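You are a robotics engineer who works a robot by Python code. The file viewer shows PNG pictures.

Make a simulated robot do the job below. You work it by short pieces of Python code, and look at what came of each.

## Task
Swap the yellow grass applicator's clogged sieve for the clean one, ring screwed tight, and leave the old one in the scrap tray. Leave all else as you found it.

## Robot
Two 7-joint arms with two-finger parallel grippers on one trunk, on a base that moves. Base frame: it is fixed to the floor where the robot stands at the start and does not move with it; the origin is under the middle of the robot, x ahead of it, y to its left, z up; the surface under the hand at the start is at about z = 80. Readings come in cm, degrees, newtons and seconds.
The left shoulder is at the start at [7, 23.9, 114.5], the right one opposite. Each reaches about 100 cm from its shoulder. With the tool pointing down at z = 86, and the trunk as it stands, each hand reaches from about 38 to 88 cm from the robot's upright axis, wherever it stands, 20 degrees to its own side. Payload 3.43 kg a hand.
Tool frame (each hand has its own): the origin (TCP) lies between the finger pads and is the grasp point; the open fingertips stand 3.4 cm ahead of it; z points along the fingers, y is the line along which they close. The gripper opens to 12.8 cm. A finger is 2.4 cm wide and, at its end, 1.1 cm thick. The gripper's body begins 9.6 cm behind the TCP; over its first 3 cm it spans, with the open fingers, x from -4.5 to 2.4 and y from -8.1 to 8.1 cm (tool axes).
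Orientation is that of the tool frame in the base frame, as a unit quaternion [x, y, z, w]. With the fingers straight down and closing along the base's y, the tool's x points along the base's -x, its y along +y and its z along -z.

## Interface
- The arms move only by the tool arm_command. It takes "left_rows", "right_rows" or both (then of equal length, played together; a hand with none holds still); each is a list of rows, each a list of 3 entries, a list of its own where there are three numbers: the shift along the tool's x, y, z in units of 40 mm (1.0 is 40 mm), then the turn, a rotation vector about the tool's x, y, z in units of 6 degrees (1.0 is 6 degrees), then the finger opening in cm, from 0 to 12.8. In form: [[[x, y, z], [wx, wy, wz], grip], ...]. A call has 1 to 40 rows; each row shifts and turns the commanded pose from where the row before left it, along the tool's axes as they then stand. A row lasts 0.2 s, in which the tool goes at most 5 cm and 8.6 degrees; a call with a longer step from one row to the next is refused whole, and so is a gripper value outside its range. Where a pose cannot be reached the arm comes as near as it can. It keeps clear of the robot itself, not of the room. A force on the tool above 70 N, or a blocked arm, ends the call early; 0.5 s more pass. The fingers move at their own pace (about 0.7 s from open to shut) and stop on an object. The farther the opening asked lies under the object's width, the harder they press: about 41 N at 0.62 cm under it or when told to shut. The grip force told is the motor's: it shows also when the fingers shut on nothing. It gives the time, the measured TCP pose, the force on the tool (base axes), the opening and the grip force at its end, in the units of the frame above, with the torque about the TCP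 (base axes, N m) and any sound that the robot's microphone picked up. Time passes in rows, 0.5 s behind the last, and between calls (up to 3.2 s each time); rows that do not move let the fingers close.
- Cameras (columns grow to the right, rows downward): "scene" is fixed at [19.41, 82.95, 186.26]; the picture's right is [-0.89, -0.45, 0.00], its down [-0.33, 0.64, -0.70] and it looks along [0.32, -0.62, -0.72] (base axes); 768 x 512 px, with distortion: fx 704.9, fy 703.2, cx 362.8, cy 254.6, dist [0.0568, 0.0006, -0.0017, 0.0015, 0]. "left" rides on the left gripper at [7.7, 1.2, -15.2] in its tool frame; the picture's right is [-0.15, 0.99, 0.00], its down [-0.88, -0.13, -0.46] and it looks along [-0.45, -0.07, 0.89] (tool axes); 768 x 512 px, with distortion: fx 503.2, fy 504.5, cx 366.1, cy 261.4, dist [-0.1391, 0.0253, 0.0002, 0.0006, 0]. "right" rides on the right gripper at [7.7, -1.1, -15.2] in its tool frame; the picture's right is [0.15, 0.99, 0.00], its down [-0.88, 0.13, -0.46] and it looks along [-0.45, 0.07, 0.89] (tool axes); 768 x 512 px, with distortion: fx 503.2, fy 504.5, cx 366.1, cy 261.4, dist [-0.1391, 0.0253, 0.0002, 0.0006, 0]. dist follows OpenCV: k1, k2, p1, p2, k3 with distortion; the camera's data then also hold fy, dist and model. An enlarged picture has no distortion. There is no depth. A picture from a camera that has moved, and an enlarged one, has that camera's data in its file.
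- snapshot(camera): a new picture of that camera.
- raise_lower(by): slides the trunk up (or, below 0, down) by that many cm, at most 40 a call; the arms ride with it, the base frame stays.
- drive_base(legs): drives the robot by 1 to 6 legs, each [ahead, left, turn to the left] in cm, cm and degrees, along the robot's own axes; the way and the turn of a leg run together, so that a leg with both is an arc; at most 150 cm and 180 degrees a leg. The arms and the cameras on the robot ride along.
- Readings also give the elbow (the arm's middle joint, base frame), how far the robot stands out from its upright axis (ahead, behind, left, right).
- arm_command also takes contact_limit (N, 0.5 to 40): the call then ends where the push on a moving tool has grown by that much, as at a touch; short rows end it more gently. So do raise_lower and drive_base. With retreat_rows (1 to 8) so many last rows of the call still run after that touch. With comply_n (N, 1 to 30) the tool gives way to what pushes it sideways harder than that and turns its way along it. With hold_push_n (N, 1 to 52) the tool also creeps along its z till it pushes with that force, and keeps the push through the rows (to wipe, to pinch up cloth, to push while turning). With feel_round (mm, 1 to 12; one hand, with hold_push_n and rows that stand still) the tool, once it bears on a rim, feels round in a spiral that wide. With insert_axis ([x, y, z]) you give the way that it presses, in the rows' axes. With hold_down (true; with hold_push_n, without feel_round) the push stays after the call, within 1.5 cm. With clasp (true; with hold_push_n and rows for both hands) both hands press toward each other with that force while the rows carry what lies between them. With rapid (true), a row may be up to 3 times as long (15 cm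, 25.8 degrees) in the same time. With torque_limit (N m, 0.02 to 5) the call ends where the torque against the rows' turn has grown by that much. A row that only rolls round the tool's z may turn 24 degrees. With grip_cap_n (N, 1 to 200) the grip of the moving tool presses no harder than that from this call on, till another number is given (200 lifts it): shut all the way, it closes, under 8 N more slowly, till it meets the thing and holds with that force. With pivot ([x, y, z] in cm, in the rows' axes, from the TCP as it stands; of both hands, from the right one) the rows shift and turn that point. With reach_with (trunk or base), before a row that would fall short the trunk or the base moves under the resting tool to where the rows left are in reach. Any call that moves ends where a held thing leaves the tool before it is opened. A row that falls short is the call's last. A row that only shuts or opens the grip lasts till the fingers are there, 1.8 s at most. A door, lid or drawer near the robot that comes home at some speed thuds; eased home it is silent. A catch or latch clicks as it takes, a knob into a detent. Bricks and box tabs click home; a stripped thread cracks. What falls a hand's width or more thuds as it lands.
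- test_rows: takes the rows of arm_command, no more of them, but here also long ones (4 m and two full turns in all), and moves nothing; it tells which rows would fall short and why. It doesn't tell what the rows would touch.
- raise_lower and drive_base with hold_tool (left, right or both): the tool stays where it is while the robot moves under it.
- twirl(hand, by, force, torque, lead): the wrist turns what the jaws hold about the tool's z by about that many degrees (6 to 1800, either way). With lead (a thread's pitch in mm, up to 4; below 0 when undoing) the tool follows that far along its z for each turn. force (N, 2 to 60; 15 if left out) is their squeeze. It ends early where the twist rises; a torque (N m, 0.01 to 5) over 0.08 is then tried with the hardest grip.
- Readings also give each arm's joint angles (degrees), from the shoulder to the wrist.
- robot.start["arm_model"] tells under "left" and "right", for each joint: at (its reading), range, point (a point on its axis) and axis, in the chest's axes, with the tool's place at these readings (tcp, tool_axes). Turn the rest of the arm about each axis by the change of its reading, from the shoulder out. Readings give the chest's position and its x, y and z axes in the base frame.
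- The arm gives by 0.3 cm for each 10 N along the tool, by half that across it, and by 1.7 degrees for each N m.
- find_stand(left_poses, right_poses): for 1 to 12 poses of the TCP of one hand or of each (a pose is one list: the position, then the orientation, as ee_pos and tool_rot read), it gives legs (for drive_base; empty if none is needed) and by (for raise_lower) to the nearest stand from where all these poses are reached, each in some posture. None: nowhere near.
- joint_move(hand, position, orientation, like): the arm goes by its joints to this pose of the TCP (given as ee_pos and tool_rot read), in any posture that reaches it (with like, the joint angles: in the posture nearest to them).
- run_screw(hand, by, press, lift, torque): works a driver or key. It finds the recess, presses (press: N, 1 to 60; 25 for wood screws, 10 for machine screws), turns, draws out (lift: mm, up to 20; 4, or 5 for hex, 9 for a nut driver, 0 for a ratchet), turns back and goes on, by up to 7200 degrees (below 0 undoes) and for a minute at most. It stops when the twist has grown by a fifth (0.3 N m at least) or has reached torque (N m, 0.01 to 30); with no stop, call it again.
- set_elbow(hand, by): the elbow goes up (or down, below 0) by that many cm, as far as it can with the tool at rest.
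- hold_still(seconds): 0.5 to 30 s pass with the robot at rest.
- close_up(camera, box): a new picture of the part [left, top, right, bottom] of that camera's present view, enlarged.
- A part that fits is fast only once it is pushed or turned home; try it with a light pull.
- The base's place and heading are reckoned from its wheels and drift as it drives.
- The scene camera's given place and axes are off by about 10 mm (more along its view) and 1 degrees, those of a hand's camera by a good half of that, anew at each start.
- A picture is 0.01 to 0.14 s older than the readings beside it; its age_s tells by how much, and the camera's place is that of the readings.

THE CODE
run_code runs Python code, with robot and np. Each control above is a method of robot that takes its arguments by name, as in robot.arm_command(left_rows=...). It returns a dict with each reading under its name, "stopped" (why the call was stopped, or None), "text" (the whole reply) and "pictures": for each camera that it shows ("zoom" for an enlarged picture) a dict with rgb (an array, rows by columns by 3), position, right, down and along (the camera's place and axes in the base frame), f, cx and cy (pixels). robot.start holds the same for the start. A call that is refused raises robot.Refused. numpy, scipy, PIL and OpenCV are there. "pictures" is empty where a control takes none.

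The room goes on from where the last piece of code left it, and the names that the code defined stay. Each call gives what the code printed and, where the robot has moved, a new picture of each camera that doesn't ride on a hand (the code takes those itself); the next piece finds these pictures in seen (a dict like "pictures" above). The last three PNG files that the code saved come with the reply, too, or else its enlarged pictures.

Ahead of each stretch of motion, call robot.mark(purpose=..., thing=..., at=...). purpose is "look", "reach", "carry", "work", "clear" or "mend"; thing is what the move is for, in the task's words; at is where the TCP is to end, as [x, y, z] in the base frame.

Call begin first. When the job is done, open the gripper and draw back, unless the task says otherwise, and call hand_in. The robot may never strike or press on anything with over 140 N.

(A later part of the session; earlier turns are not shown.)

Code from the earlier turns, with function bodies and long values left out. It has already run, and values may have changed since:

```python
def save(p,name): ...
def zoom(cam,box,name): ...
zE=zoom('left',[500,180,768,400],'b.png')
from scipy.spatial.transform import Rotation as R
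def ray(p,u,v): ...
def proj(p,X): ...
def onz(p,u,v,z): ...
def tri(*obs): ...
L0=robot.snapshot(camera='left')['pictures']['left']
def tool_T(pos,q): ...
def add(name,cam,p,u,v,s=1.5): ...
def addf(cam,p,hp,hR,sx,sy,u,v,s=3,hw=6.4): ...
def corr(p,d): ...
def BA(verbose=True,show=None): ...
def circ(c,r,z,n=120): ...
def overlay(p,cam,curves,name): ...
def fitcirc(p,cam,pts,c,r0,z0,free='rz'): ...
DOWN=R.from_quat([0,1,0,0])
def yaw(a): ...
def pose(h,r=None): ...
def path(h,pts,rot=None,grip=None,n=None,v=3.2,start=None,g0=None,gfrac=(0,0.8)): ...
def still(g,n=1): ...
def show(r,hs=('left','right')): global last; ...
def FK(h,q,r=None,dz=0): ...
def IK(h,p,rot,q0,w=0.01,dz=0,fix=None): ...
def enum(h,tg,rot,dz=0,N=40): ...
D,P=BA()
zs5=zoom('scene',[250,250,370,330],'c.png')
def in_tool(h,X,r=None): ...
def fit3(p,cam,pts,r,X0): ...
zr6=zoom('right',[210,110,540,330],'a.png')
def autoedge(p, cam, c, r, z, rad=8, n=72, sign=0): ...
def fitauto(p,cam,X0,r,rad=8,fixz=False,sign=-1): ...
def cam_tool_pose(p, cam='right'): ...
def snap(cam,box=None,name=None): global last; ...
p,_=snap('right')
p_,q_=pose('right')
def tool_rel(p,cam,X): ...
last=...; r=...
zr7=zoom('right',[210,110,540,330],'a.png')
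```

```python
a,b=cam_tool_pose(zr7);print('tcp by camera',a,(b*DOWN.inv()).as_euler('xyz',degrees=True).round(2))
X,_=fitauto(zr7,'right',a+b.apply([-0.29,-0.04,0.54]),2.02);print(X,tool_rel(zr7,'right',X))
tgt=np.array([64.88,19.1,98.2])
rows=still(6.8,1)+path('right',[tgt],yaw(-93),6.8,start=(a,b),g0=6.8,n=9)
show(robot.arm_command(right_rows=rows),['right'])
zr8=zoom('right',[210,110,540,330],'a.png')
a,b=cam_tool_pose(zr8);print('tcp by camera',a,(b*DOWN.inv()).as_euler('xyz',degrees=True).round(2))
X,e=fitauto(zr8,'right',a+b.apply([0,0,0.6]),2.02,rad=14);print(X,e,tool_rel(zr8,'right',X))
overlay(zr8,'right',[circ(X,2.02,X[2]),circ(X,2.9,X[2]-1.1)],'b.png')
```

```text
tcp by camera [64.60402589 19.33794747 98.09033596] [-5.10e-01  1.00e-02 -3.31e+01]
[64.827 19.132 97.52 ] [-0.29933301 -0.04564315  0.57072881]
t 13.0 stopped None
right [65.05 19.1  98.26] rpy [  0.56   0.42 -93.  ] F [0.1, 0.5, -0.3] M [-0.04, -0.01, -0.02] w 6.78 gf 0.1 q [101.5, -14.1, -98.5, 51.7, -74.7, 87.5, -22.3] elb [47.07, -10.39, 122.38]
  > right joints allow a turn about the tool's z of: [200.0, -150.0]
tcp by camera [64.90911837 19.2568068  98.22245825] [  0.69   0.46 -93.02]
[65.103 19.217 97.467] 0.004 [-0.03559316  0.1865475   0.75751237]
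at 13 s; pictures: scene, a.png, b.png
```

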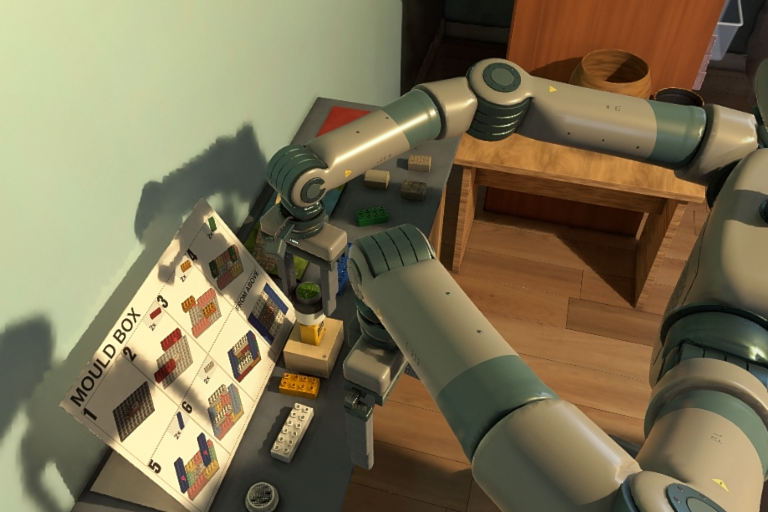

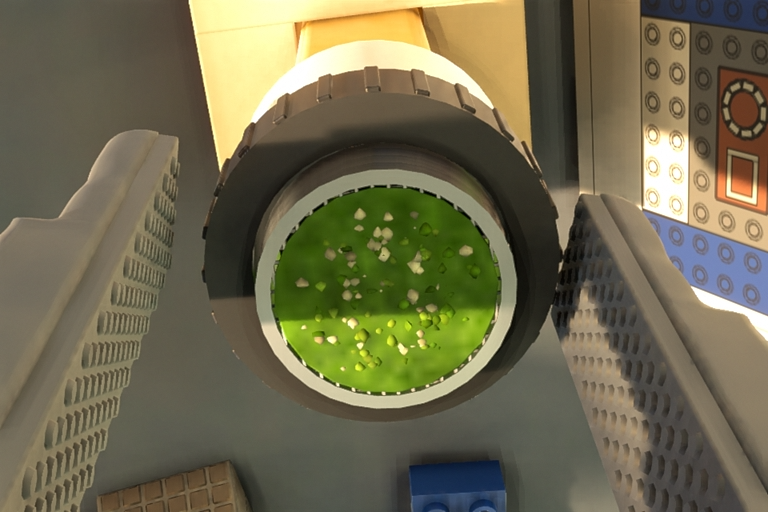

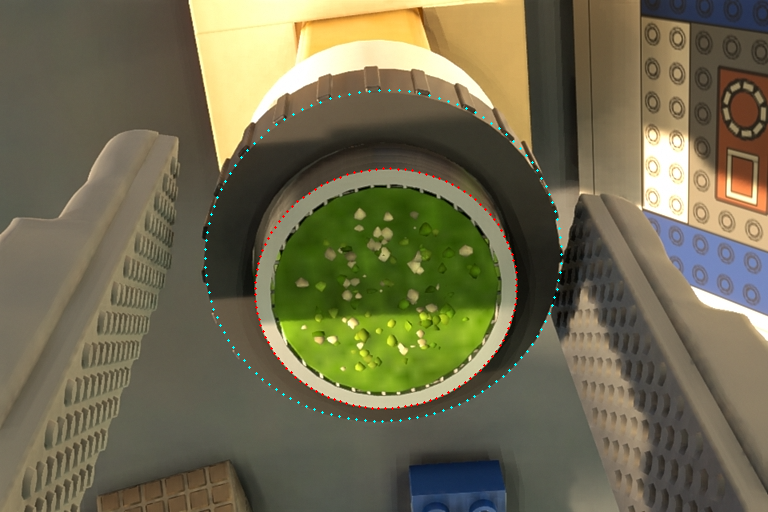

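```python
zs8=zoom('scene',[250,250,370,330],'c.png')
for p in (zs5,zs8): print(fitauto(p,'scene',[64.95,19.14,97.5],2.02,rad=12,fixz=True))
b2=R.from_euler('xyz',[0.6,0.44,-93],degrees=True)*DOWN
rows=path('right',[(65.02,19.19,98.2)],yaw(-93),6.2,start=(a,b2),g0=6.8,n=1)
show(robot.arm_command(right_rows=rows),['right'])
r=robot.twirl(hand='right',by=-360,force=20,torque=0.6,lead=-3)
show(r,['right'])
zr9=zoom('right',[210,110,540,330],'a.png')
zs9=zoom('scene',[250,260,370,340],'b.png')
```

```text
(array([65.011, 19.136,  2.027]), 0.006)
(array([65.059, 19.19 ,  2.028]), 0.007)
t 13.8 stopped None
right [65.11 19.07 98.41] rpy [-8.000e-02  8.000e-02 -9.308e+01] F [-0.1, 0.0, 0.3] M [0.01, -0.01, 0.01] w 6.16 gf 0.0 q [101.3, -14.5, -98.4, 50.2, -74.4, 88.2, -23.2] elb [47.09, -10.23, 122.34]
  > right joints allow a turn about the tool's z of: [200.0, -140.0]
t 47.4 stopped None
right [64.97 19.   98.74] rpy [ -0.89  -0.11 -93.24] F [-0.5, 0.0, 0.1] M [0.05, -0.03, 0.03] w 7.36 gf 0.0 q [99.6, -14.9, -94.1, 48.6, -78.0, 91.5, -23.3] elb [46.93, -9.83, 121.26]
  > fingers rolled: -360.0
  > strokes: 4
at 47 s; pictures: scene, c.png, a.png, b.png
```

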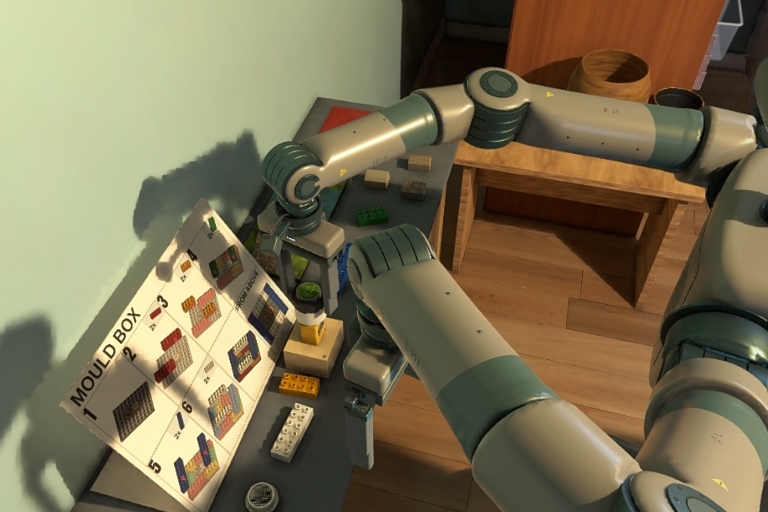

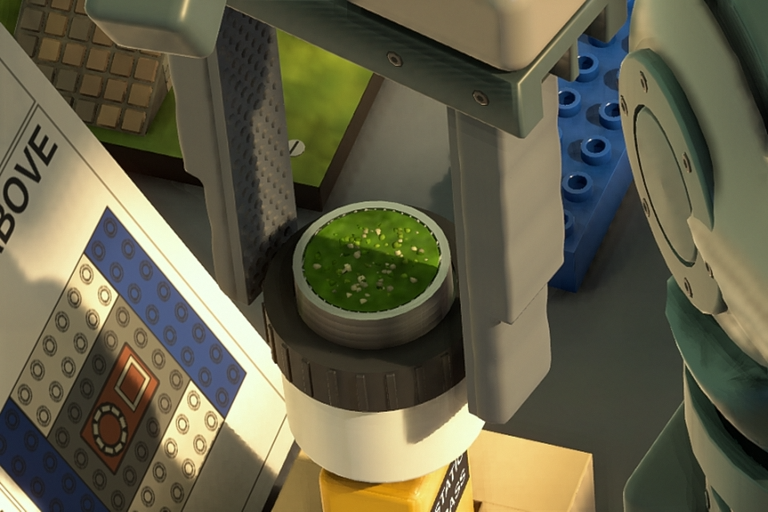

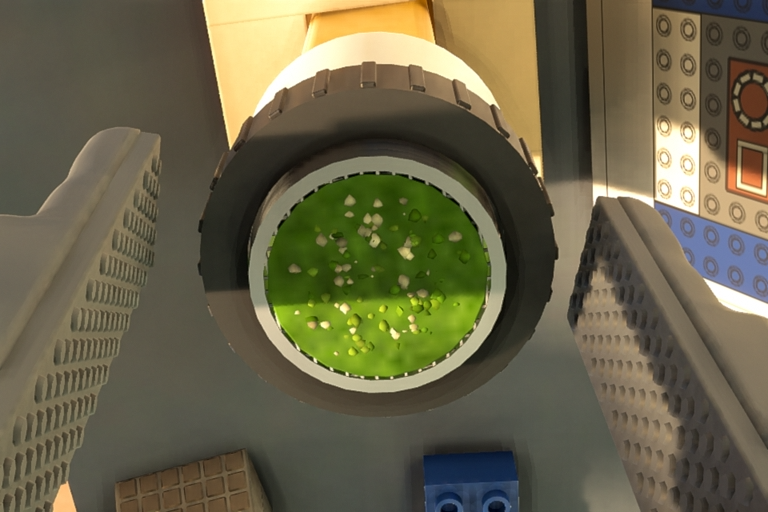

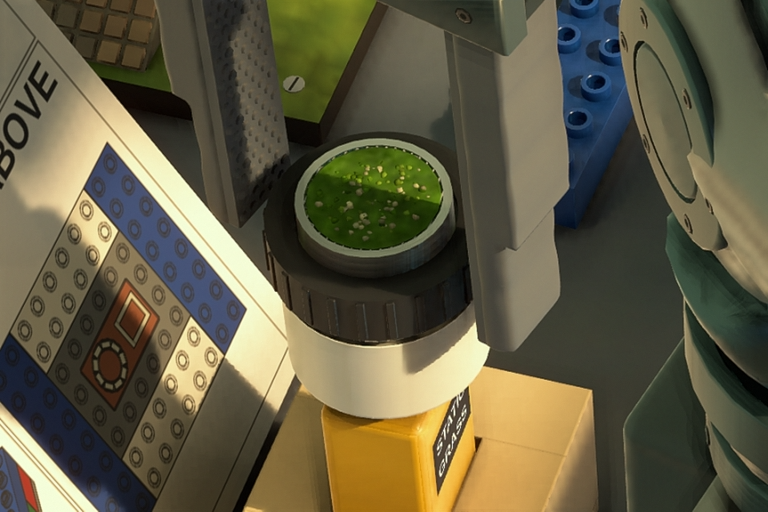

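```python
r=robot.twirl(hand='right',by=-900,force=20,torque=0.6,lead=-3)
show(r,['right'])
zr10=zoom('right',[210,110,540,330],'a.png')
zs10=zoom('scene',[250,260,370,340],'b.png')
```

```text
t 81.8 stopped it has come off its thread and is still held
right [65.21 18.94 99.75] rpy [ 0.68  0.9  26.6 ] F [0.4, -0.2, 0.7] M [0.0, 0.01, 0.0] w 5.86 gf 18.8 q [97.9, -15.0, -88.1, 47.6, -83.3, 95.1, -143.4] elb [46.9, -10.09, 120.21]
  > fingers rolled: -480.0
  > strokes: 4
  > stopped: it has come off its thread and is still held
at 82 s; pictures: scene, a.png, b.png
```

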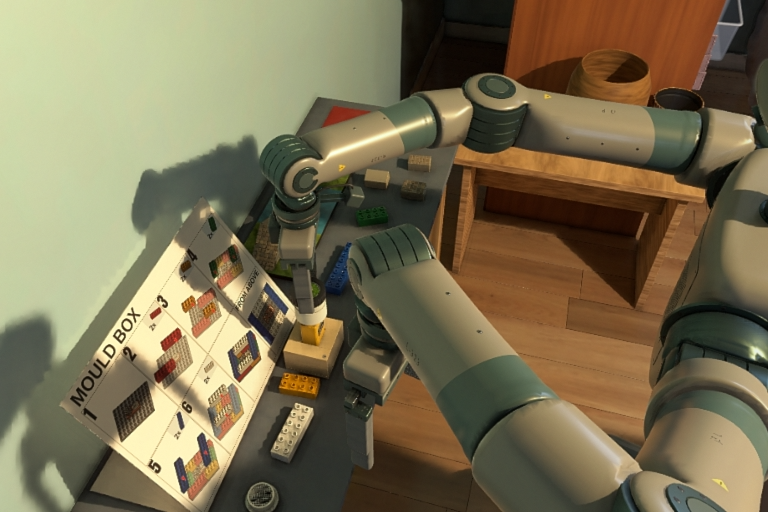

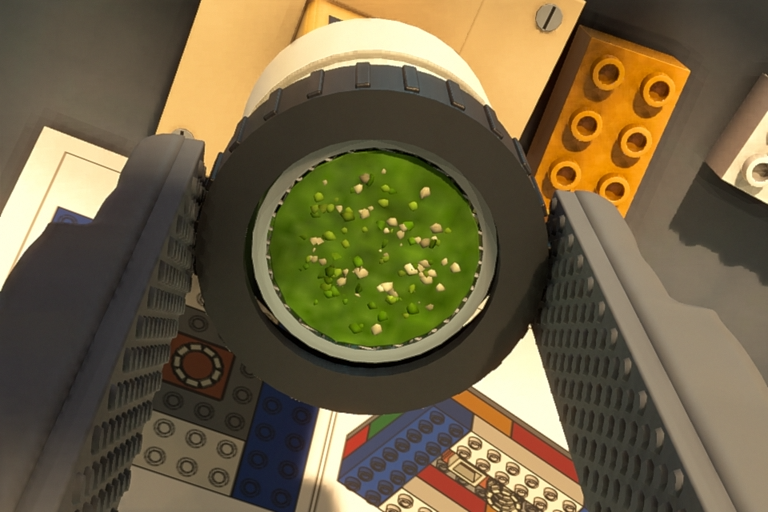

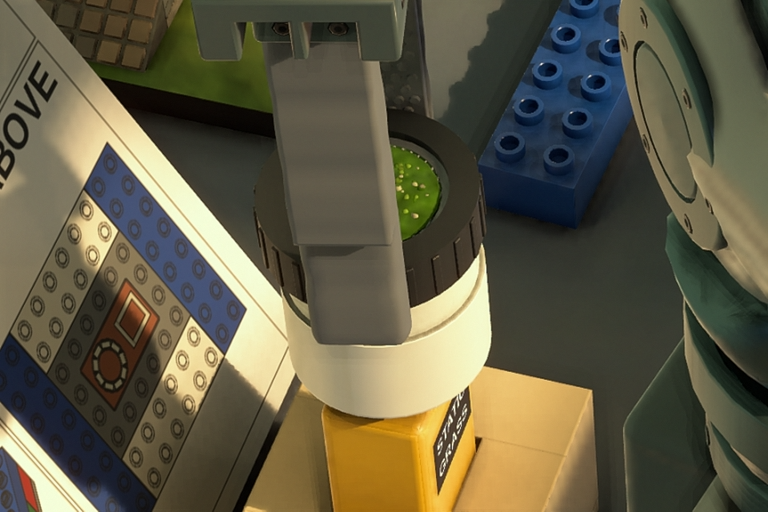

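```python
a_off,b_off=cam_tool_pose(zr10);print('off pose',a_off,(b_off*DOWN.inv()).as_euler('xyz',degrees=True).round(2))
Xs,e=fitauto(zr10,'right',[65.05,19.15,97.5],2.02,rad=8);print('sieve',Xs,e,tool_rel(zr10,'right',Xs))
Xr,e=fit3(zr10,'right',[(372,88),(199,250),(550,255),(375,413),(250,132),(497,137),(245,362),(503,366)],2.88,[65.1,19.1,97.9]);print('ring top',Xr,e,tool_rel(zr10,'right',Xr))
off_read=pose('right')
robot.mark(purpose='carry',thing='ring, off the applicator and aside',at=[63,-5,105])
p0=off_read[0]
rows=path('right',[p0+[0,0,2.0],p0+[0,-0.3,4.0],(64.5,13,105.3),(63,-5,105.5)],off_read[1],4.5,g0=4.5,n=14)
print(robot.test_rows(right_rows=rows)['text'])
show(robot.arm_command(right_rows=rows))
zs11=zoom('scene',[262,268,358,332],'a.png')
zr11=zoom('right',[210,110,540,330],'b.png')
zl11=zoom('left',[130,410,280,510],'c.png')
```

```text
off pose [65.00912032 18.98111936 99.69385499] [ 0.83  0.93 26.42]
sieve [65.049 19.08  97.241] 0.027 [-0.11949828  0.03549584  2.4520044 ]
ring top [64.99054995 19.04618375 97.68560345] [-0.01 -0.    0.   -0.04  0.06 -0.05 -0.02  0.07] [-0.04490193  0.03760781  2.00853726]
every row is in reach
t 85.1 stopped None
left [ 39.84  39.77 111.98] rpy [0.   0.11 0.11] F [-0.7, 1.1, 0.8] M [0.01, 0.01, -0.01] w 12.8 gf 0.1 q [-3.6, 124.7, 17.9, 125.4, 125.7, -80.0, 39.0] elb [11.54, 58.47, 139.77]
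right [ 62.84  -4.77 105.5 ] rpy [ 0.6   1.04 26.6 ] F [-0.6, 0.1, -0.4] M [0.0, -0.02, -0.01] w 5.81 gf 39.6 q [100.6, 18.6, -83.8, 85.8, -79.5, 100.4, -137.7] elb [47.72, -34.57, 122.61]
  > right joints allow a turn about the tool's z of: [340.0, -30.0]
at 85 s; pictures: scene, a.png, b.png, c.png
```

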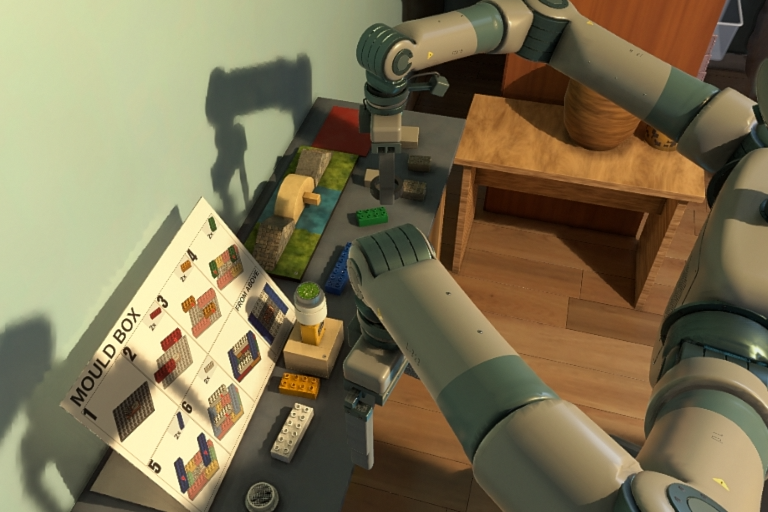

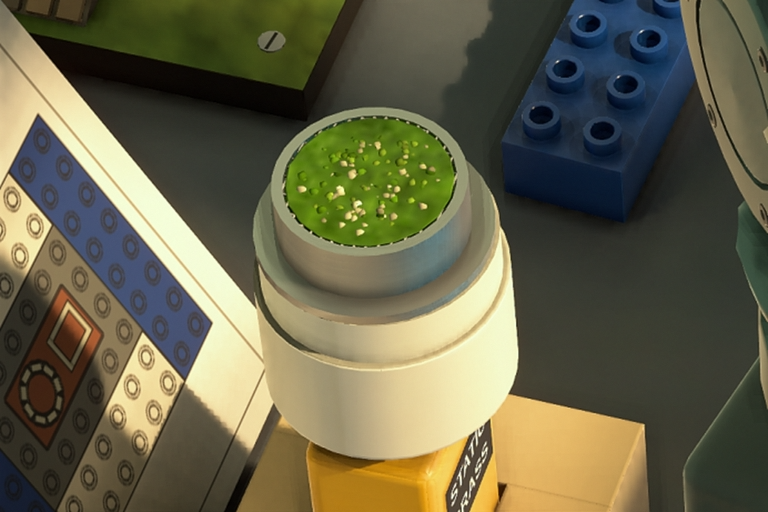

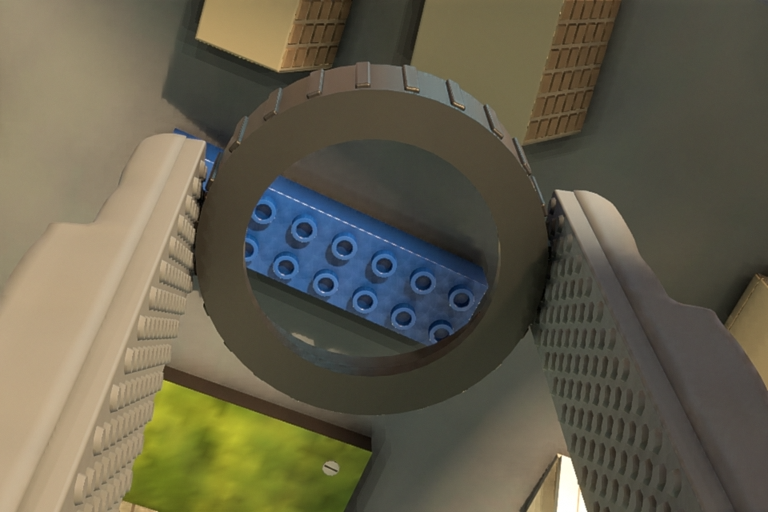

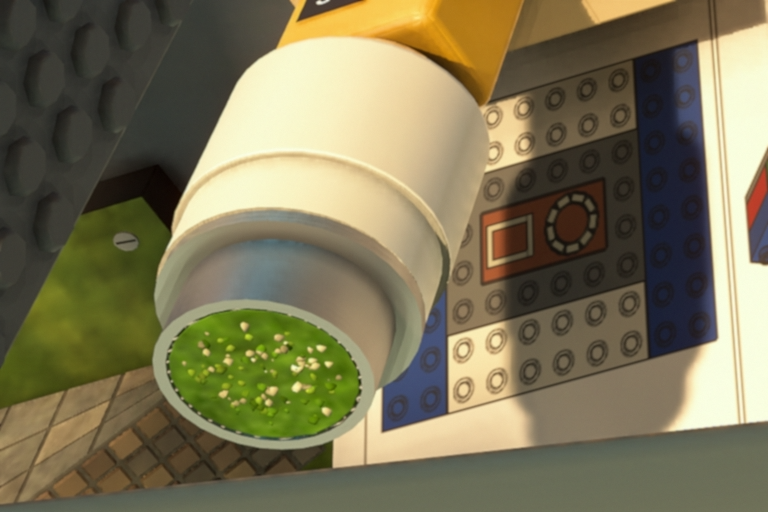

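```python
print('flange',fitcirc(zs11,'scene',[(375,318),(254,222),(498,210),(300,299),(455,291)],np.array([65.05,19.17]),2.5,96))
tg=np.array([61,25,110.])
qg,e=IK('left',tg,yaw(0),[118,40,-107,93,112,-91,51],w=0.002);print(qg.round(0),e)
robot.mark(purpose='reach',thing='clogged sieve',at=[65.05,19.15,99.75])
r=robot.joint_move(hand='left',position=tg.tolist(),orientation=[0,1,0,0],like=qg.tolist())
show(r)
L1,_=snap('left',name='a.png')
```

```text
flange (array([ 2.53, 96.12]), array([ 0.02, -0.05,  0.07, -0.07,  0.03]))
[ 120.   40. -106.   94.  113.  -92.   51.] 1.695860413827643e-05
t 92.5 stopped None
left [ 60.98  24.95 109.91] rpy [-0.23  0.    0.  ] F [-0.1, 0.2, 0.7] M [0.01, -0.01, 0.02] w 12.8 gf 0.1 q [117.3, 41.3, -101.5, 95.5, 110.6, -94.6, 53.1] elb [37.91, 49.87, 129.82]
right [ 62.91  -4.92 105.43] rpy [ 0.6   1.04 26.6 ] F [-0.1, -0.2, -0.4] M [0.02, -0.01, -0.02] w 5.81 gf 39.7 q [101.0, 18.8, -84.2, 86.1, -79.2, 100.1, -137.6] elb [47.85, -34.32, 123.0]
at 92 s; pictures: scene, a.png
```

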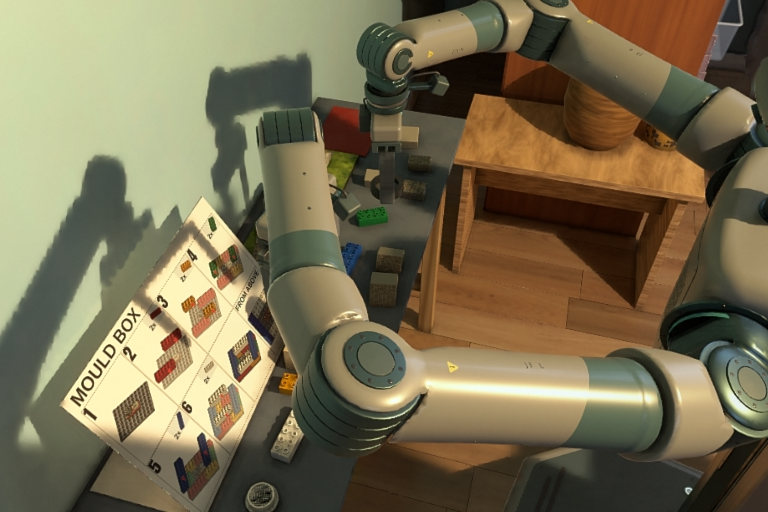

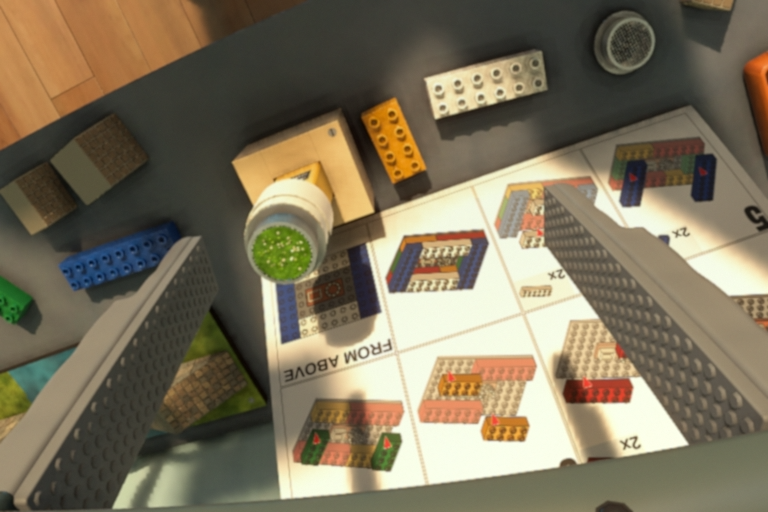

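```python
zl12=zoom('left',[210,185,360,285],'a.png')
zl13=zoom('left',[560,0,695,90],'b.png')
zl14=zoom('left',[310,30,565,200],'c.png')
print(cam_tool_pose(zl12,'left')[0])
print(fitauto(zl12,'left',[65.05,19.15,97.5],2.02,rad=14),fitauto(zl12,'left',[65.05,19.15,97.5],2.02,rad=14,fixz=True))
print(fitauto(zl13,'left',[57.77,46.82,82.3],2.02,rad=10),fitauto(zl13,'left',[57.77,46.82,82.3],2.02,rad=10,fixz=True))
for n in ('bscrew','bcorner','stud_o0','stud_w0','stud_w11'): print(n,proj(corr(zl14,D['left']),P[n]).round(0))
print(proj(corr(zl12,D['left']),[65.05,19.15,97.5]),proj(corr(zl13,D['left']),P['clean']))
```

```text
[ 60.88382119  25.11578821 109.89820859]
(array([64.869, 19.323, 97.872]), 0.023) (array([65.033, 19.236,  2.042]), 0.017)
(array([57.717, 46.853, 82.535]), 0.004) (array([57.742, 46.972,  2.032]), 0.004)
bscrew [[ 70. 322.]]
bcorner [[ 85. 285.]]
stud_o0 [[189. 293.]]
stud_w0 [[373. 193.]]
stud_w11 [[666. 168.]]
[[366.62731829 358.48230969]] [[373.24102125 265.95441896]]
at 92 s; pictures: a.png, b.png, c.png
```

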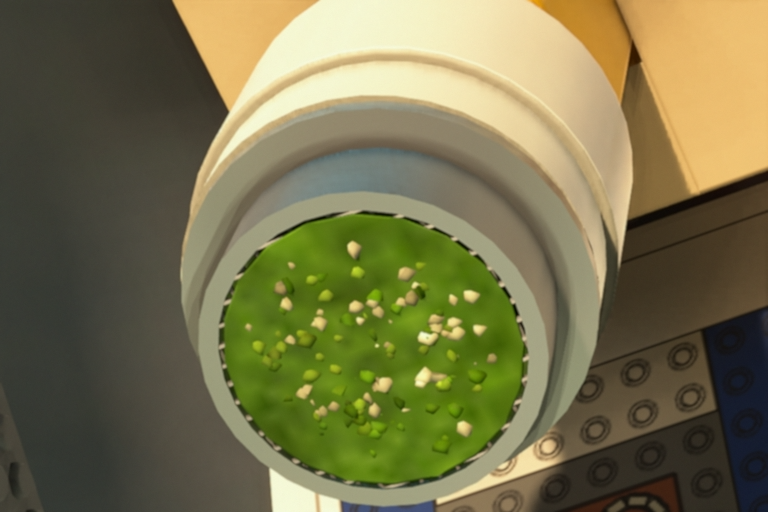

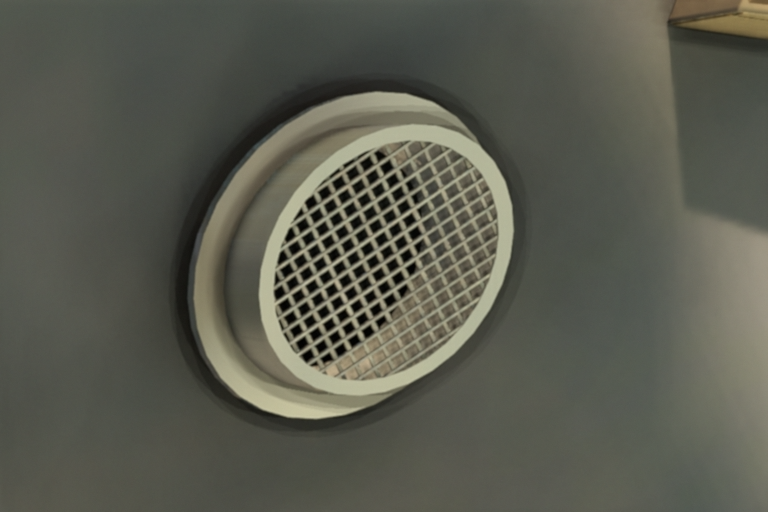

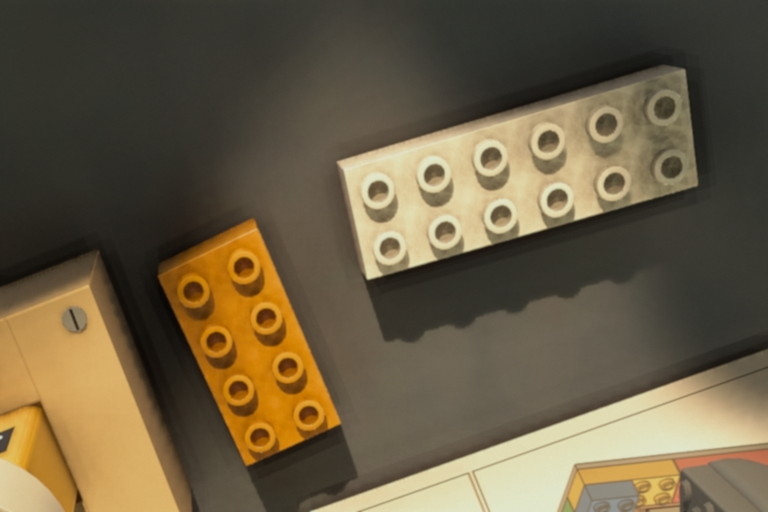

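```python
for n,uv in [('bscrew',(75,319)),('bcorner',(90,282)),('stud_o0',(193,291)),('stud_w0',(378,190)),('stud_w11',(671,166))]: add(n,'left',zl14,*uv,2)
add('clean','left',zl13,386,260,2)
D,P=BA()
Xs,e=fitauto(zl12,'left',[65.05,19.15,97.55],2.02,rad=14,fixz=True);print(Xs,e)
a,b=cam_tool_pose(zl12,'left');print(a,(b*DOWN.inv()).as_euler('xyz',degrees=True).round(2))
rows=path('left',[(64.6,19.8,104),(Xs[0],Xs[1],101.5),(Xs[0],Xs[1],99.9)],yaw(0),5.5,start=(a,yaw(0)),n=10,gfrac=(0,0.65))
print(robot.test_rows(left_rows=rows)['text'])
show(robot.arm_command(left_rows=rows),['left'])
zl15=zoom('left',[240,130,510,310],'a.png')
a,b=cam_tool_pose(zl15,'left');print(a,(b*DOWN.inv()).as_euler('xyz',degrees=True).round(2))
X,e=fitauto(zl15,'left',[Xs[0],Xs[1],97.55],2.02,rad=16);print(X,e,tool_rel(zl15,'left',X))
overlay(zl15,'left',[circ(X,2.02,X[2]),circ(X,2.52,X[2]-1.43)],'b.png')
```

```text
cost 24.54906961501722 n 199 fing [1.180e+00 7.000e-02 3.360e+00 8.239e+01]
scene [-0.14 -1.56 -0.43  0.32 -0.19  2.39] [0.14 0.17 0.12 0.38 0.31 0.22]
left [ 0.38  0.03  0.4  -0.2  -0.55  1.05] [0.13 0.11 0.08 0.05 0.07 0.16]
right [-0.21  0.47  0.47 -0.41  0.49  0.18] [0.13 0.09 0.1  0.04 0.07 0.17]
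bcorner [60.09 22.77 85.6 ] [0.05 0.05 0.17]
bscrew [60.99 22.19 85.61] [0.05 0.05 0.17]
clean [57.72 46.78 82.49] [0.07 0.07 0.19]
dscrew [78.06  4.81 81.31] [0.09 0.07 0.21]
old [64.93 19.14 97.57] [0.05 0.04 0.16]
big [] [-0.2  0.6 -0.  -0.5 -0.7 -0.7 -0.4  0.  -0.  -0.2  0.3 -1.1  0.4 -0.1
  0.3  1.4  0.  -0.6  0.3 -0.3]
[65.058 19.226  2.041] 0.022
[ 60.88382119  25.11578821 109.89820859] [ 0.05 -0.13  0.13]
every row is in reach
t 95.1 stopped None
left [65.3  19.11 99.95] rpy [0.   0.11 0.11] F [0.4, -0.4, 0.0] M [-0.03, 0.0, -0.03] w 5.49 gf 0.1 q [108.2, 33.3, -104.7, 91.1, 104.9, -85.3, 55.3] elb [42.76, 44.78, 125.79]
  > left joints allow a turn about the tool's z of: [220.0, -120.0]
[65.15071    19.2437571  99.82300772] [0.19 0.04 0.23]
[65.001 19.242 97.482] 0.007 [ 0.14798488 -0.00873199  2.34110178]
at 95 s; pictures: scene, a.png, b.png
```

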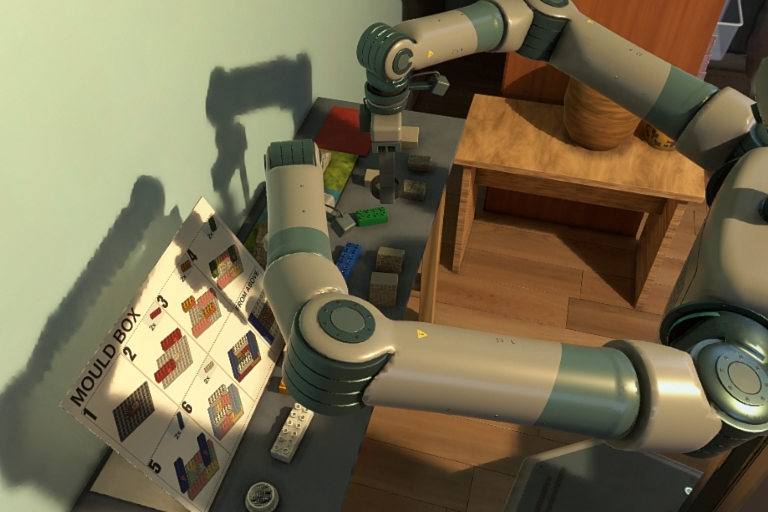

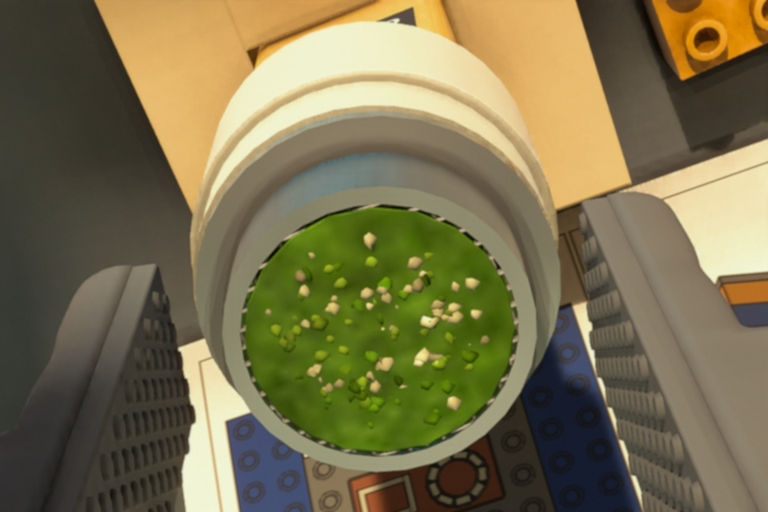

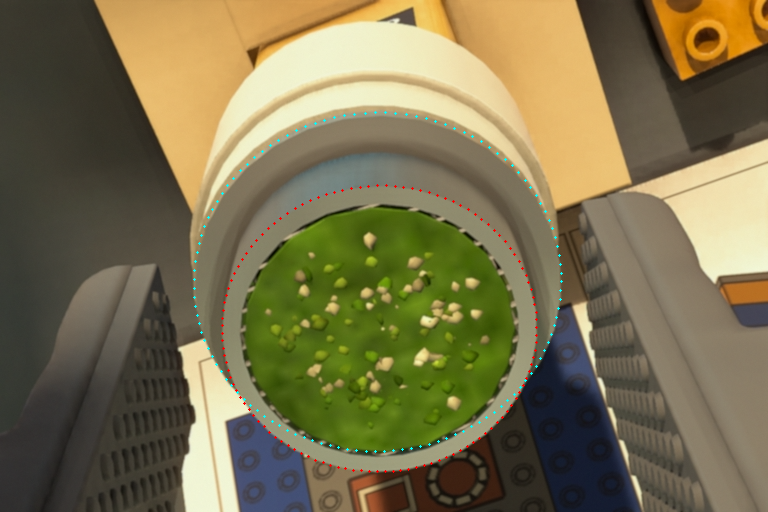

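```python
rows=[[[0.12/4,0,0.15/4],[0,0,0],4.6]]+still(3.0,1)+still(3.0,3)
show(robot.arm_command(left_rows=rows,grip_cap_n=16),['left'])
zl16=zoom('left',[240,130,510,310],'a.png')
a16,b16=cam_tool_pose(zl16,'left');print(a16,(b16*DOWN.inv()).as_euler('xyz',degrees=True).round(2))
X16,e=fitauto(zl16,'left',X,2.02,rad=16);print(X16,e,tool_rel(zl16,'left',X16))
seat_read=pose('left')
if last['left_grasp_force']>8 and 3.7<last['left_width']<4.3:
    robot.mark(purpose='carry',thing='clogged sieve to the scrap tray',at=[62,66,85.5])
    p0=pose('left')[0]
    show(robot.arm_command(left_rows=path('left',[p0+[0,0,2.5]],None,3.0,g0=3.0,n=4)),['left'])
    zl17=zoom('left',[240,100,510,280],'b.png')
```

```text
t 97.0 stopped None
left [65.28 19.14 99.81] rpy [-0.11  0.23 -0.  ] F [0.1, -0.5, 0.7] M [0.01, -0.01, -0.01] w 3.93 gf 14.8 q [108.1, 33.5, -104.6, 91.3, 104.9, -85.3, 55.4] elb [42.9, 44.98, 125.74]
  > left joints allow a turn about the tool's z of: [230.0, -120.0]
[65.09761688 19.17527473 99.79829138] [0.15 0.08 0.08]
[64.501 19.253 98.547] 0.06 [0.59470616 0.07530501 1.2523485 ]
t 98.5 stopped None
left [ 64.99  19.11 102.34] rpy [-0.11  0.23  0.11] F [0.8, 0.2, -0.7] M [0.0, 0.02, 0.03] w 3.93 gf 14.1 q [110.5, 33.2, -104.6, 90.6, 107.0, -86.9, 54.8] elb [42.72, 44.7, 127.34]
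  > left joints allow a turn about the tool's z of: [230.0, -120.0]
at 98 s; pictures: scene, a.png, b.png
```

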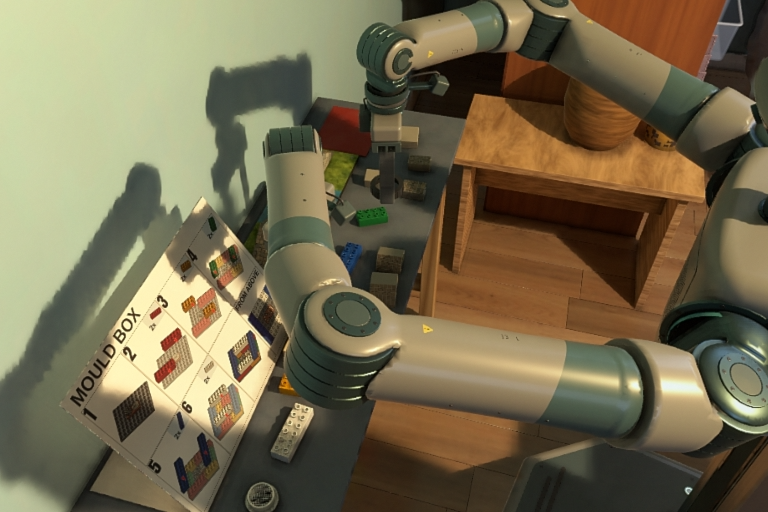

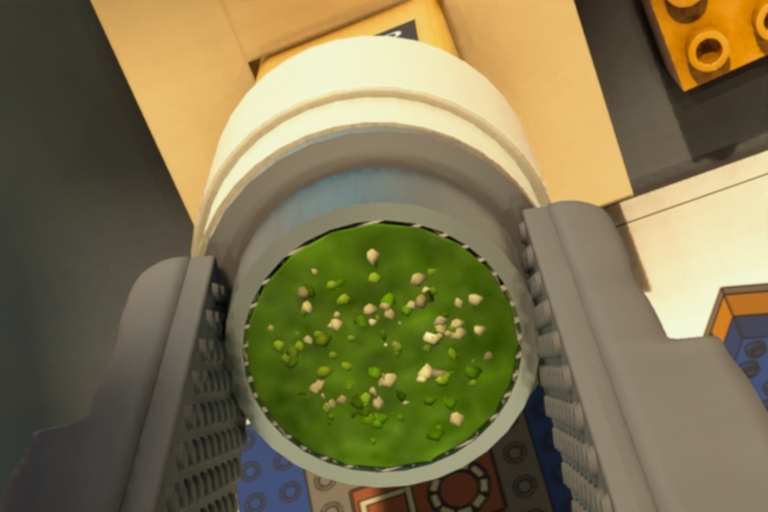

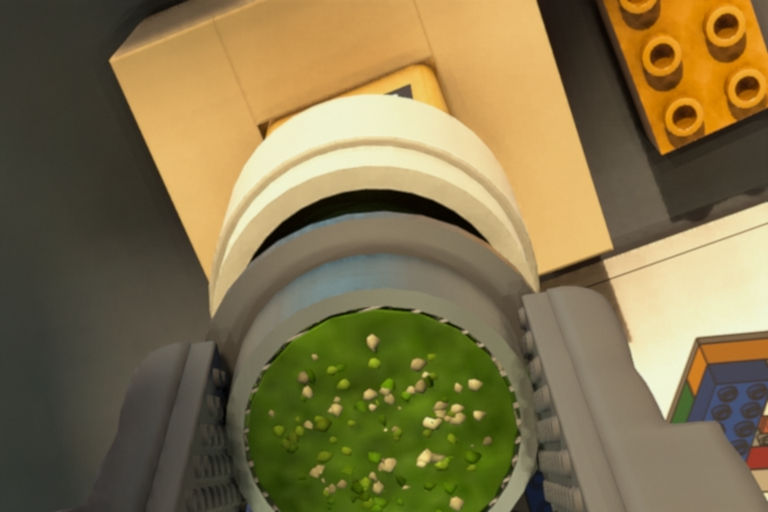

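```python
rows=path('left',[(64,23,103.3),(60,38,102.5),(58.5,50,100)],yaw(0),3.0,g0=3.0,start=(pose('left')[0],yaw(0)))
print(len(rows),robot.test_rows(left_rows=rows)['text'])
show(robot.arm_command(left_rows=rows),['left'])
L2,_=snap('left',name='a.png')
zl18=zoom('left',[470,70,768,270],'b.png')
zs18=zoom('scene',[262,268,358,332],'c.png')
```

```text
14 every row is in reach
t 101.7 stopped None
left [ 58.48  50.04 100.03] rpy [-0.11  0.23  0.11] F [-0.4, 0.2, -0.5] M [0.0, 0.0, 0.01] w 3.93 gf 13.6 q [112.4, 65.4, -107.0, 92.5, 99.3, -93.0, 26.0] elb [26.63, 61.53, 121.67]
  > left joints allow a turn about the tool's z of: [190.0, -150.0]
at 102 s; pictures: scene, a.png, b.png, c.png
```

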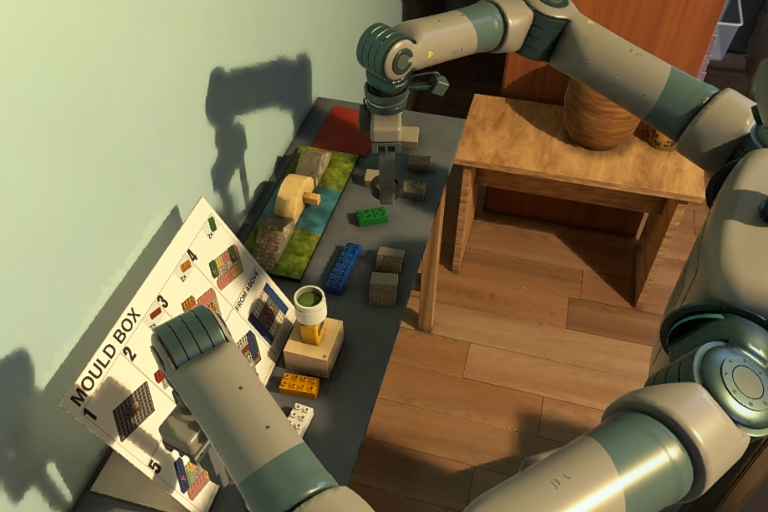

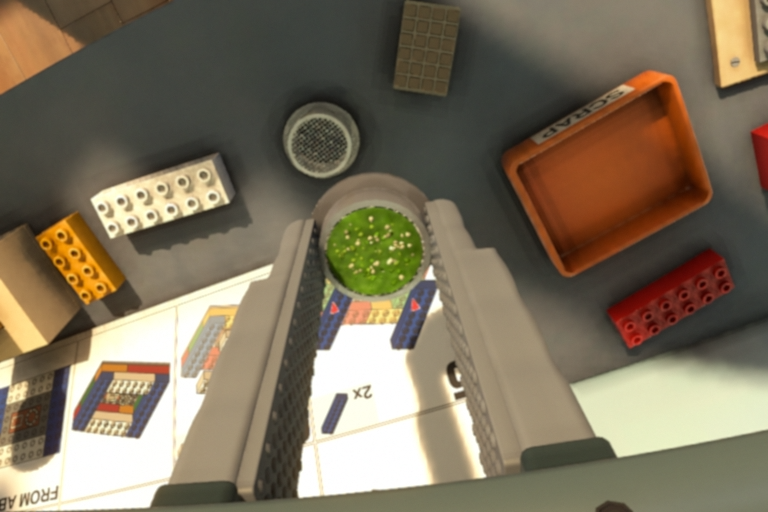

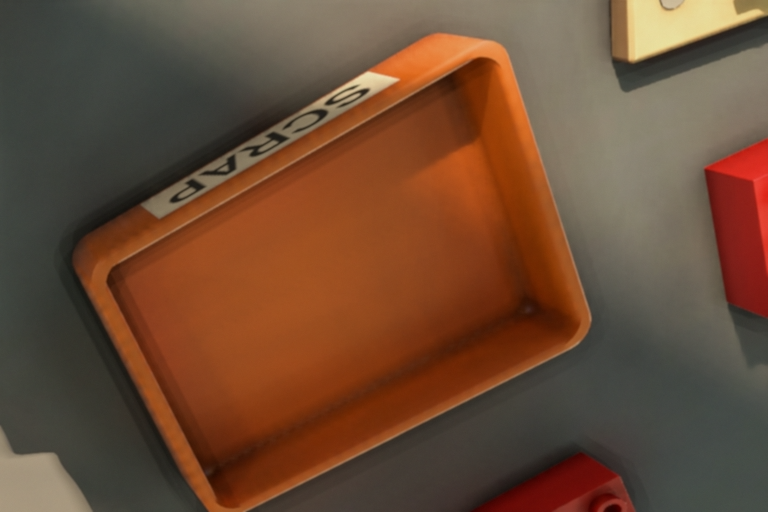

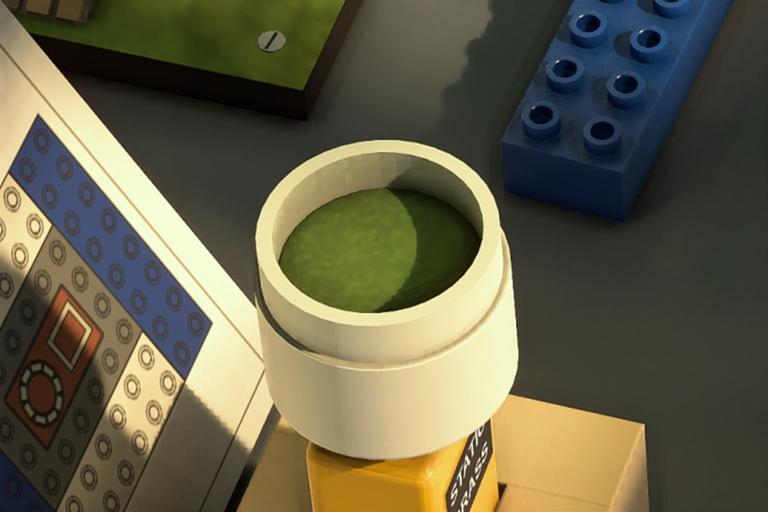

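```python
cl=lambda p:corr(p,D['left'])
print('far corner',tri((cl(zE),330,397),(cl(L2),567,277)))
for uv in [(503,158),(675,77),(711,200),(567,277)]: print('rim',onz(cl(L2),*uv,83).round(1))
for uv in [(208,470),(528,308)]: print('floor',onz(cl(zl18),*uv,80.3).round(1))
for uv in [(75,250),(437,34)]: print('outer bottom',onz(cl(zl18),*uv,80.0).round(1))
print('mouth',fitauto(zs18,'scene',[65.05,19.17,96.0],2.13,rad=10,fixz=True,sign=1))
print('mouth fit',fitcirc(zs18,'scene',[(378,153),(274,237),(483,229),(378,312)],np.array([65.05,19.19]),2.1,96),fitcirc(zs18,'scene',[(378,140),(256,237),(500,229),(378,326)],np.array([65.05,19.19]),2.5,96))
zl19=zoom('left',[255,95,390,185],'a.png')
print('clean',fitauto(zl19,'left',P['clean'],2.02,rad=12),fitauto(zl19,'left',P['clean'],2.02,rad=12,fixz=True))
for uv in [(393,88),(447,96),(462,5),(405,0)]: print('stone',onz(cl(L2),*uv,82).round(1))
print('white end',onz(cl(L2),219,153,80).round(1),onz(cl(L2),229,203,82).round(1),'board corner',onz(cl(L0),527,316,80.3).round(1))
Xh,e=fit3(zl16,'left',[(383,203),(226,348),(539,340),(383,486),(270,243),(490,240),(275,447),(492,443)],2.02,X);print(Xh,e,tool_rel(zl16,'left',Xh))
```

```text
far corner (array([70.18, 63.14, 81.91]), [0.0, 0.0])
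rim [60.2 58.4 83. ]
rim [56.4 69.6 83. ]
rim [65.  73.1 83. ]
rim [69.5 62.7 83. ]
floor [69.2 63.2 80.3]
floor [65.  73.  80.3]
outer bottom [61.1 59.1 80. ]
outer bottom [56.4 69.4 80. ]
mouth (array([64.964, 19.165,  2.187]), 0.004)
mouth fit (array([ 2.17, 95.95]), array([ 0.01, -0.11,  0.1 , -0.01])) (array([ 2.53, 95.95]), array([ 0.01, -0.1 ,  0.09, -0.  ]))
clean (array([57.755, 46.705, 82.181]), 0.079) (array([57.693, 46.766,  2.009]), 0.079)
stone [55.1 52.1 82. ]
stone [56.1 55.3 82. ]
stone [50.9 56.7 82. ]
stone [50.2 53.4 82. ]
white end [57.8 39.7 80. ] [60.8 40.1 82. ] board corner [64.  53.6 80.3]
[65.15803225 19.18061288 97.47246872] [-0.01 -0.01  0.    0.01  0.02  0.   -0.01 -0.01] [-6.37618789e-02 -8.57982071e-04  2.32573929e+00]
at 102 s; pictures: a.png
```

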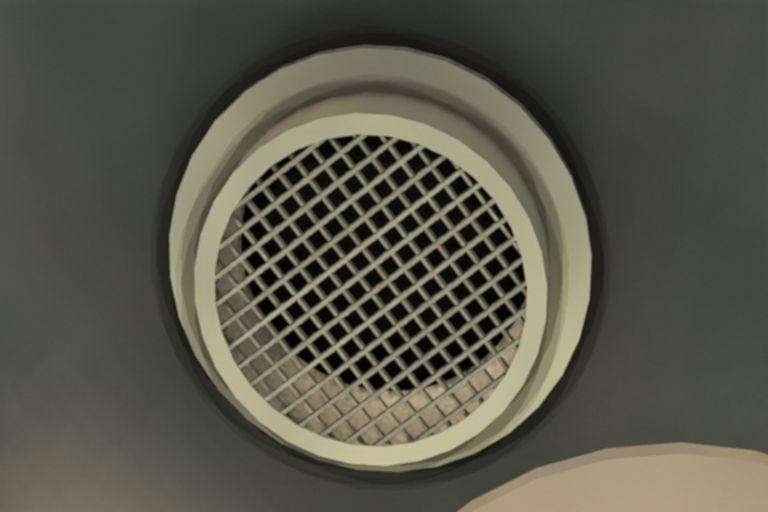

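```python
robot.mark(purpose='carry',thing='clogged sieve into the scrap tray',at=[62.9,66.2,85.1])
rows=path('left',[(61.8,62,94),(62.9,66.1,89.5),(62.9,66.2,86.2)],yaw(0),3.0,g0=3.0,start=(pose('left')[0],yaw(0)),n=12)
print(robot.test_rows(left_rows=rows)['text'])
show(robot.arm_command(left_rows=rows),['left'])
show(robot.arm_command(left_rows=[[[0,0,0.2/4],[0,0,0],3.0]]*8,contact_limit=2.5),['left'])
L3,_=snap('left',name='a.png')
```

```text
every row is in reach
t 104.6 stopped None
left [62.86 66.24 86.14] rpy [-0.11  0.    0.  ] F [0.7, -0.4, -1.0] M [0.04, 0.03, 0.01] w 3.93 gf 14.4 q [94.7, 62.6, -107.8, 59.8, 98.9, -79.1, -4.0] elb [29.66, 60.54, 115.78]
  > left joints allow a turn about the tool's z of: [160.0, -180.0]
t 106.7 stopped stopped in row 8 (left hand): the force on the tool changed by as much as was asked; the commanded pose now lies on the row's line, as far along as the tool got
left [63.03 66.31 84.95] rpy [0. 0. 0.] F [-0.2, -0.1, 0.1] M [0.0, 0.01, 0.0] w 3.93 gf 14.1 q [95.8, 61.8, -111.5, 59.2, 100.9, -77.2, -4.4] elb [30.03, 60.47, 115.88]
  > left joints allow a turn about the tool's z of: [160.0, -180.0]
  > stopped in row 8 (left hand): the force on the tool changed by as much as was asked; the commanded pose now lies on the row's line, as far along as the tool got
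at 107 s; pictures: scene, a.png
```

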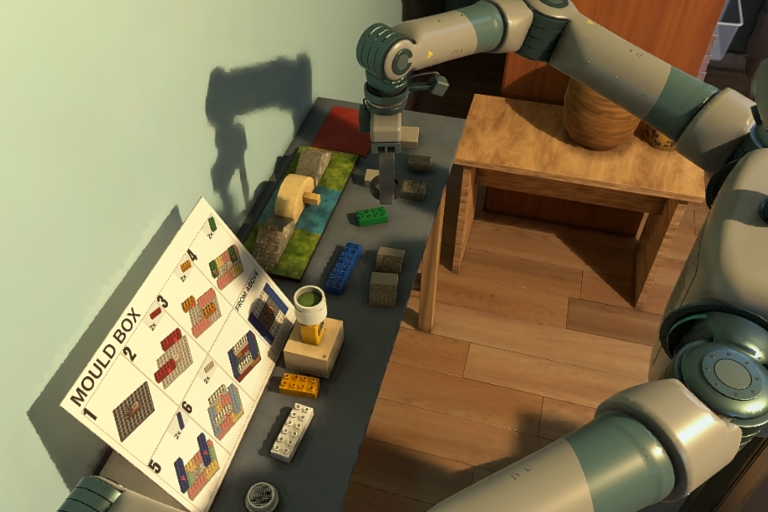

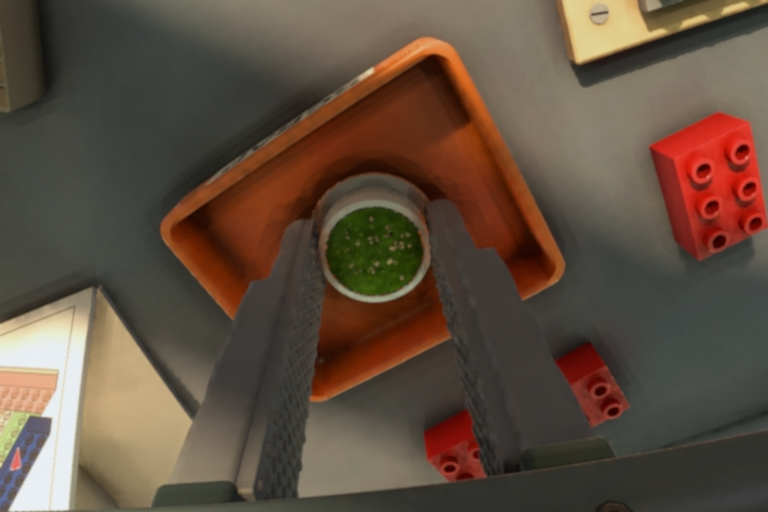

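```python
robot.mark(purpose='clear',thing='clogged sieve in the scrap tray',at=[63,66.2,90])
p0=cam_tool_pose(L3,'left')[0];print(p0)
show(robot.arm_command(left_rows=still(5.5,1)+path('left',[p0+[0,0,3.0]],yaw(0),5.5,g0=5.5,start=(p0,yaw(0)),n=3)),['left'])
L4,_=snap('left',name='a.png')
robot.mark(purpose='reach',thing='clean sieve',at=[57.72,46.77,84.75])
p0=cam_tool_pose(L4,'left')[0]
rows=path('left',[(62.3,64,90.5),(58.3,49.5,90.5),(57.72,46.8,88),(57.72,46.77,85.0)],yaw(0),5.5,g0=5.5,start=(p0,yaw(0)),n=14)
print(robot.test_rows(left_rows=rows)['text'])
show(robot.arm_command(left_rows=rows),['left'])
zl20=zoom('left',[240,130,510,310],'b.png')
a,b=cam_tool_pose(zl20,'left');print(a,(b*DOWN.inv()).as_euler('xyz',degrees=True).round(2))
X,e=fitauto(zl20,'left',[57.72,46.77,82.4],2.02,rad=16);print(X,e,tool_rel(zl20,'left',X))
overlay(zl20,'left',[circ(X,2.02,X[2]),circ(X,2.52,X[2]-1.43)],'c.png')
```

```text
[63.06530119 66.37970399 84.92849163]
t 108.4 stopped None
left [62.92 66.15 87.98] rpy [-0.11  0.    0.  ] F [0.3, 0.0, 0.2] M [0.0, -0.03, -0.01] w 5.55 gf 0.1 q [98.4, 62.5, -110.4, 60.1, 99.9, -80.6, -3.9] elb [29.25, 60.41, 116.68]
  > left joints allow a turn about the tool's z of: [160.0, -180.0]
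every row is in reach
t 111.7 stopped None
left [57.83 46.83 85.06] rpy [-0.11  0.11 -0.  ] F [0.0, -0.6, -0.3] M [-0.01, 0.02, 0.0] w 5.55 gf 0.1 q [100.2, 64.5, -113.0, 97.9, 92.4, -75.6, 32.2] elb [28.26, 61.26, 117.35]
  > left joints allow a turn about the tool's z of: [200.0, -140.0]
[57.74012555 47.03773849 85.06514392] [0.07 0.04 0.18]
[57.75  46.935 82.332] 0.004 [-0.01155204 -0.10614861  2.73300703]
at 112 s; pictures: scene, a.png, b.png, c.png
```

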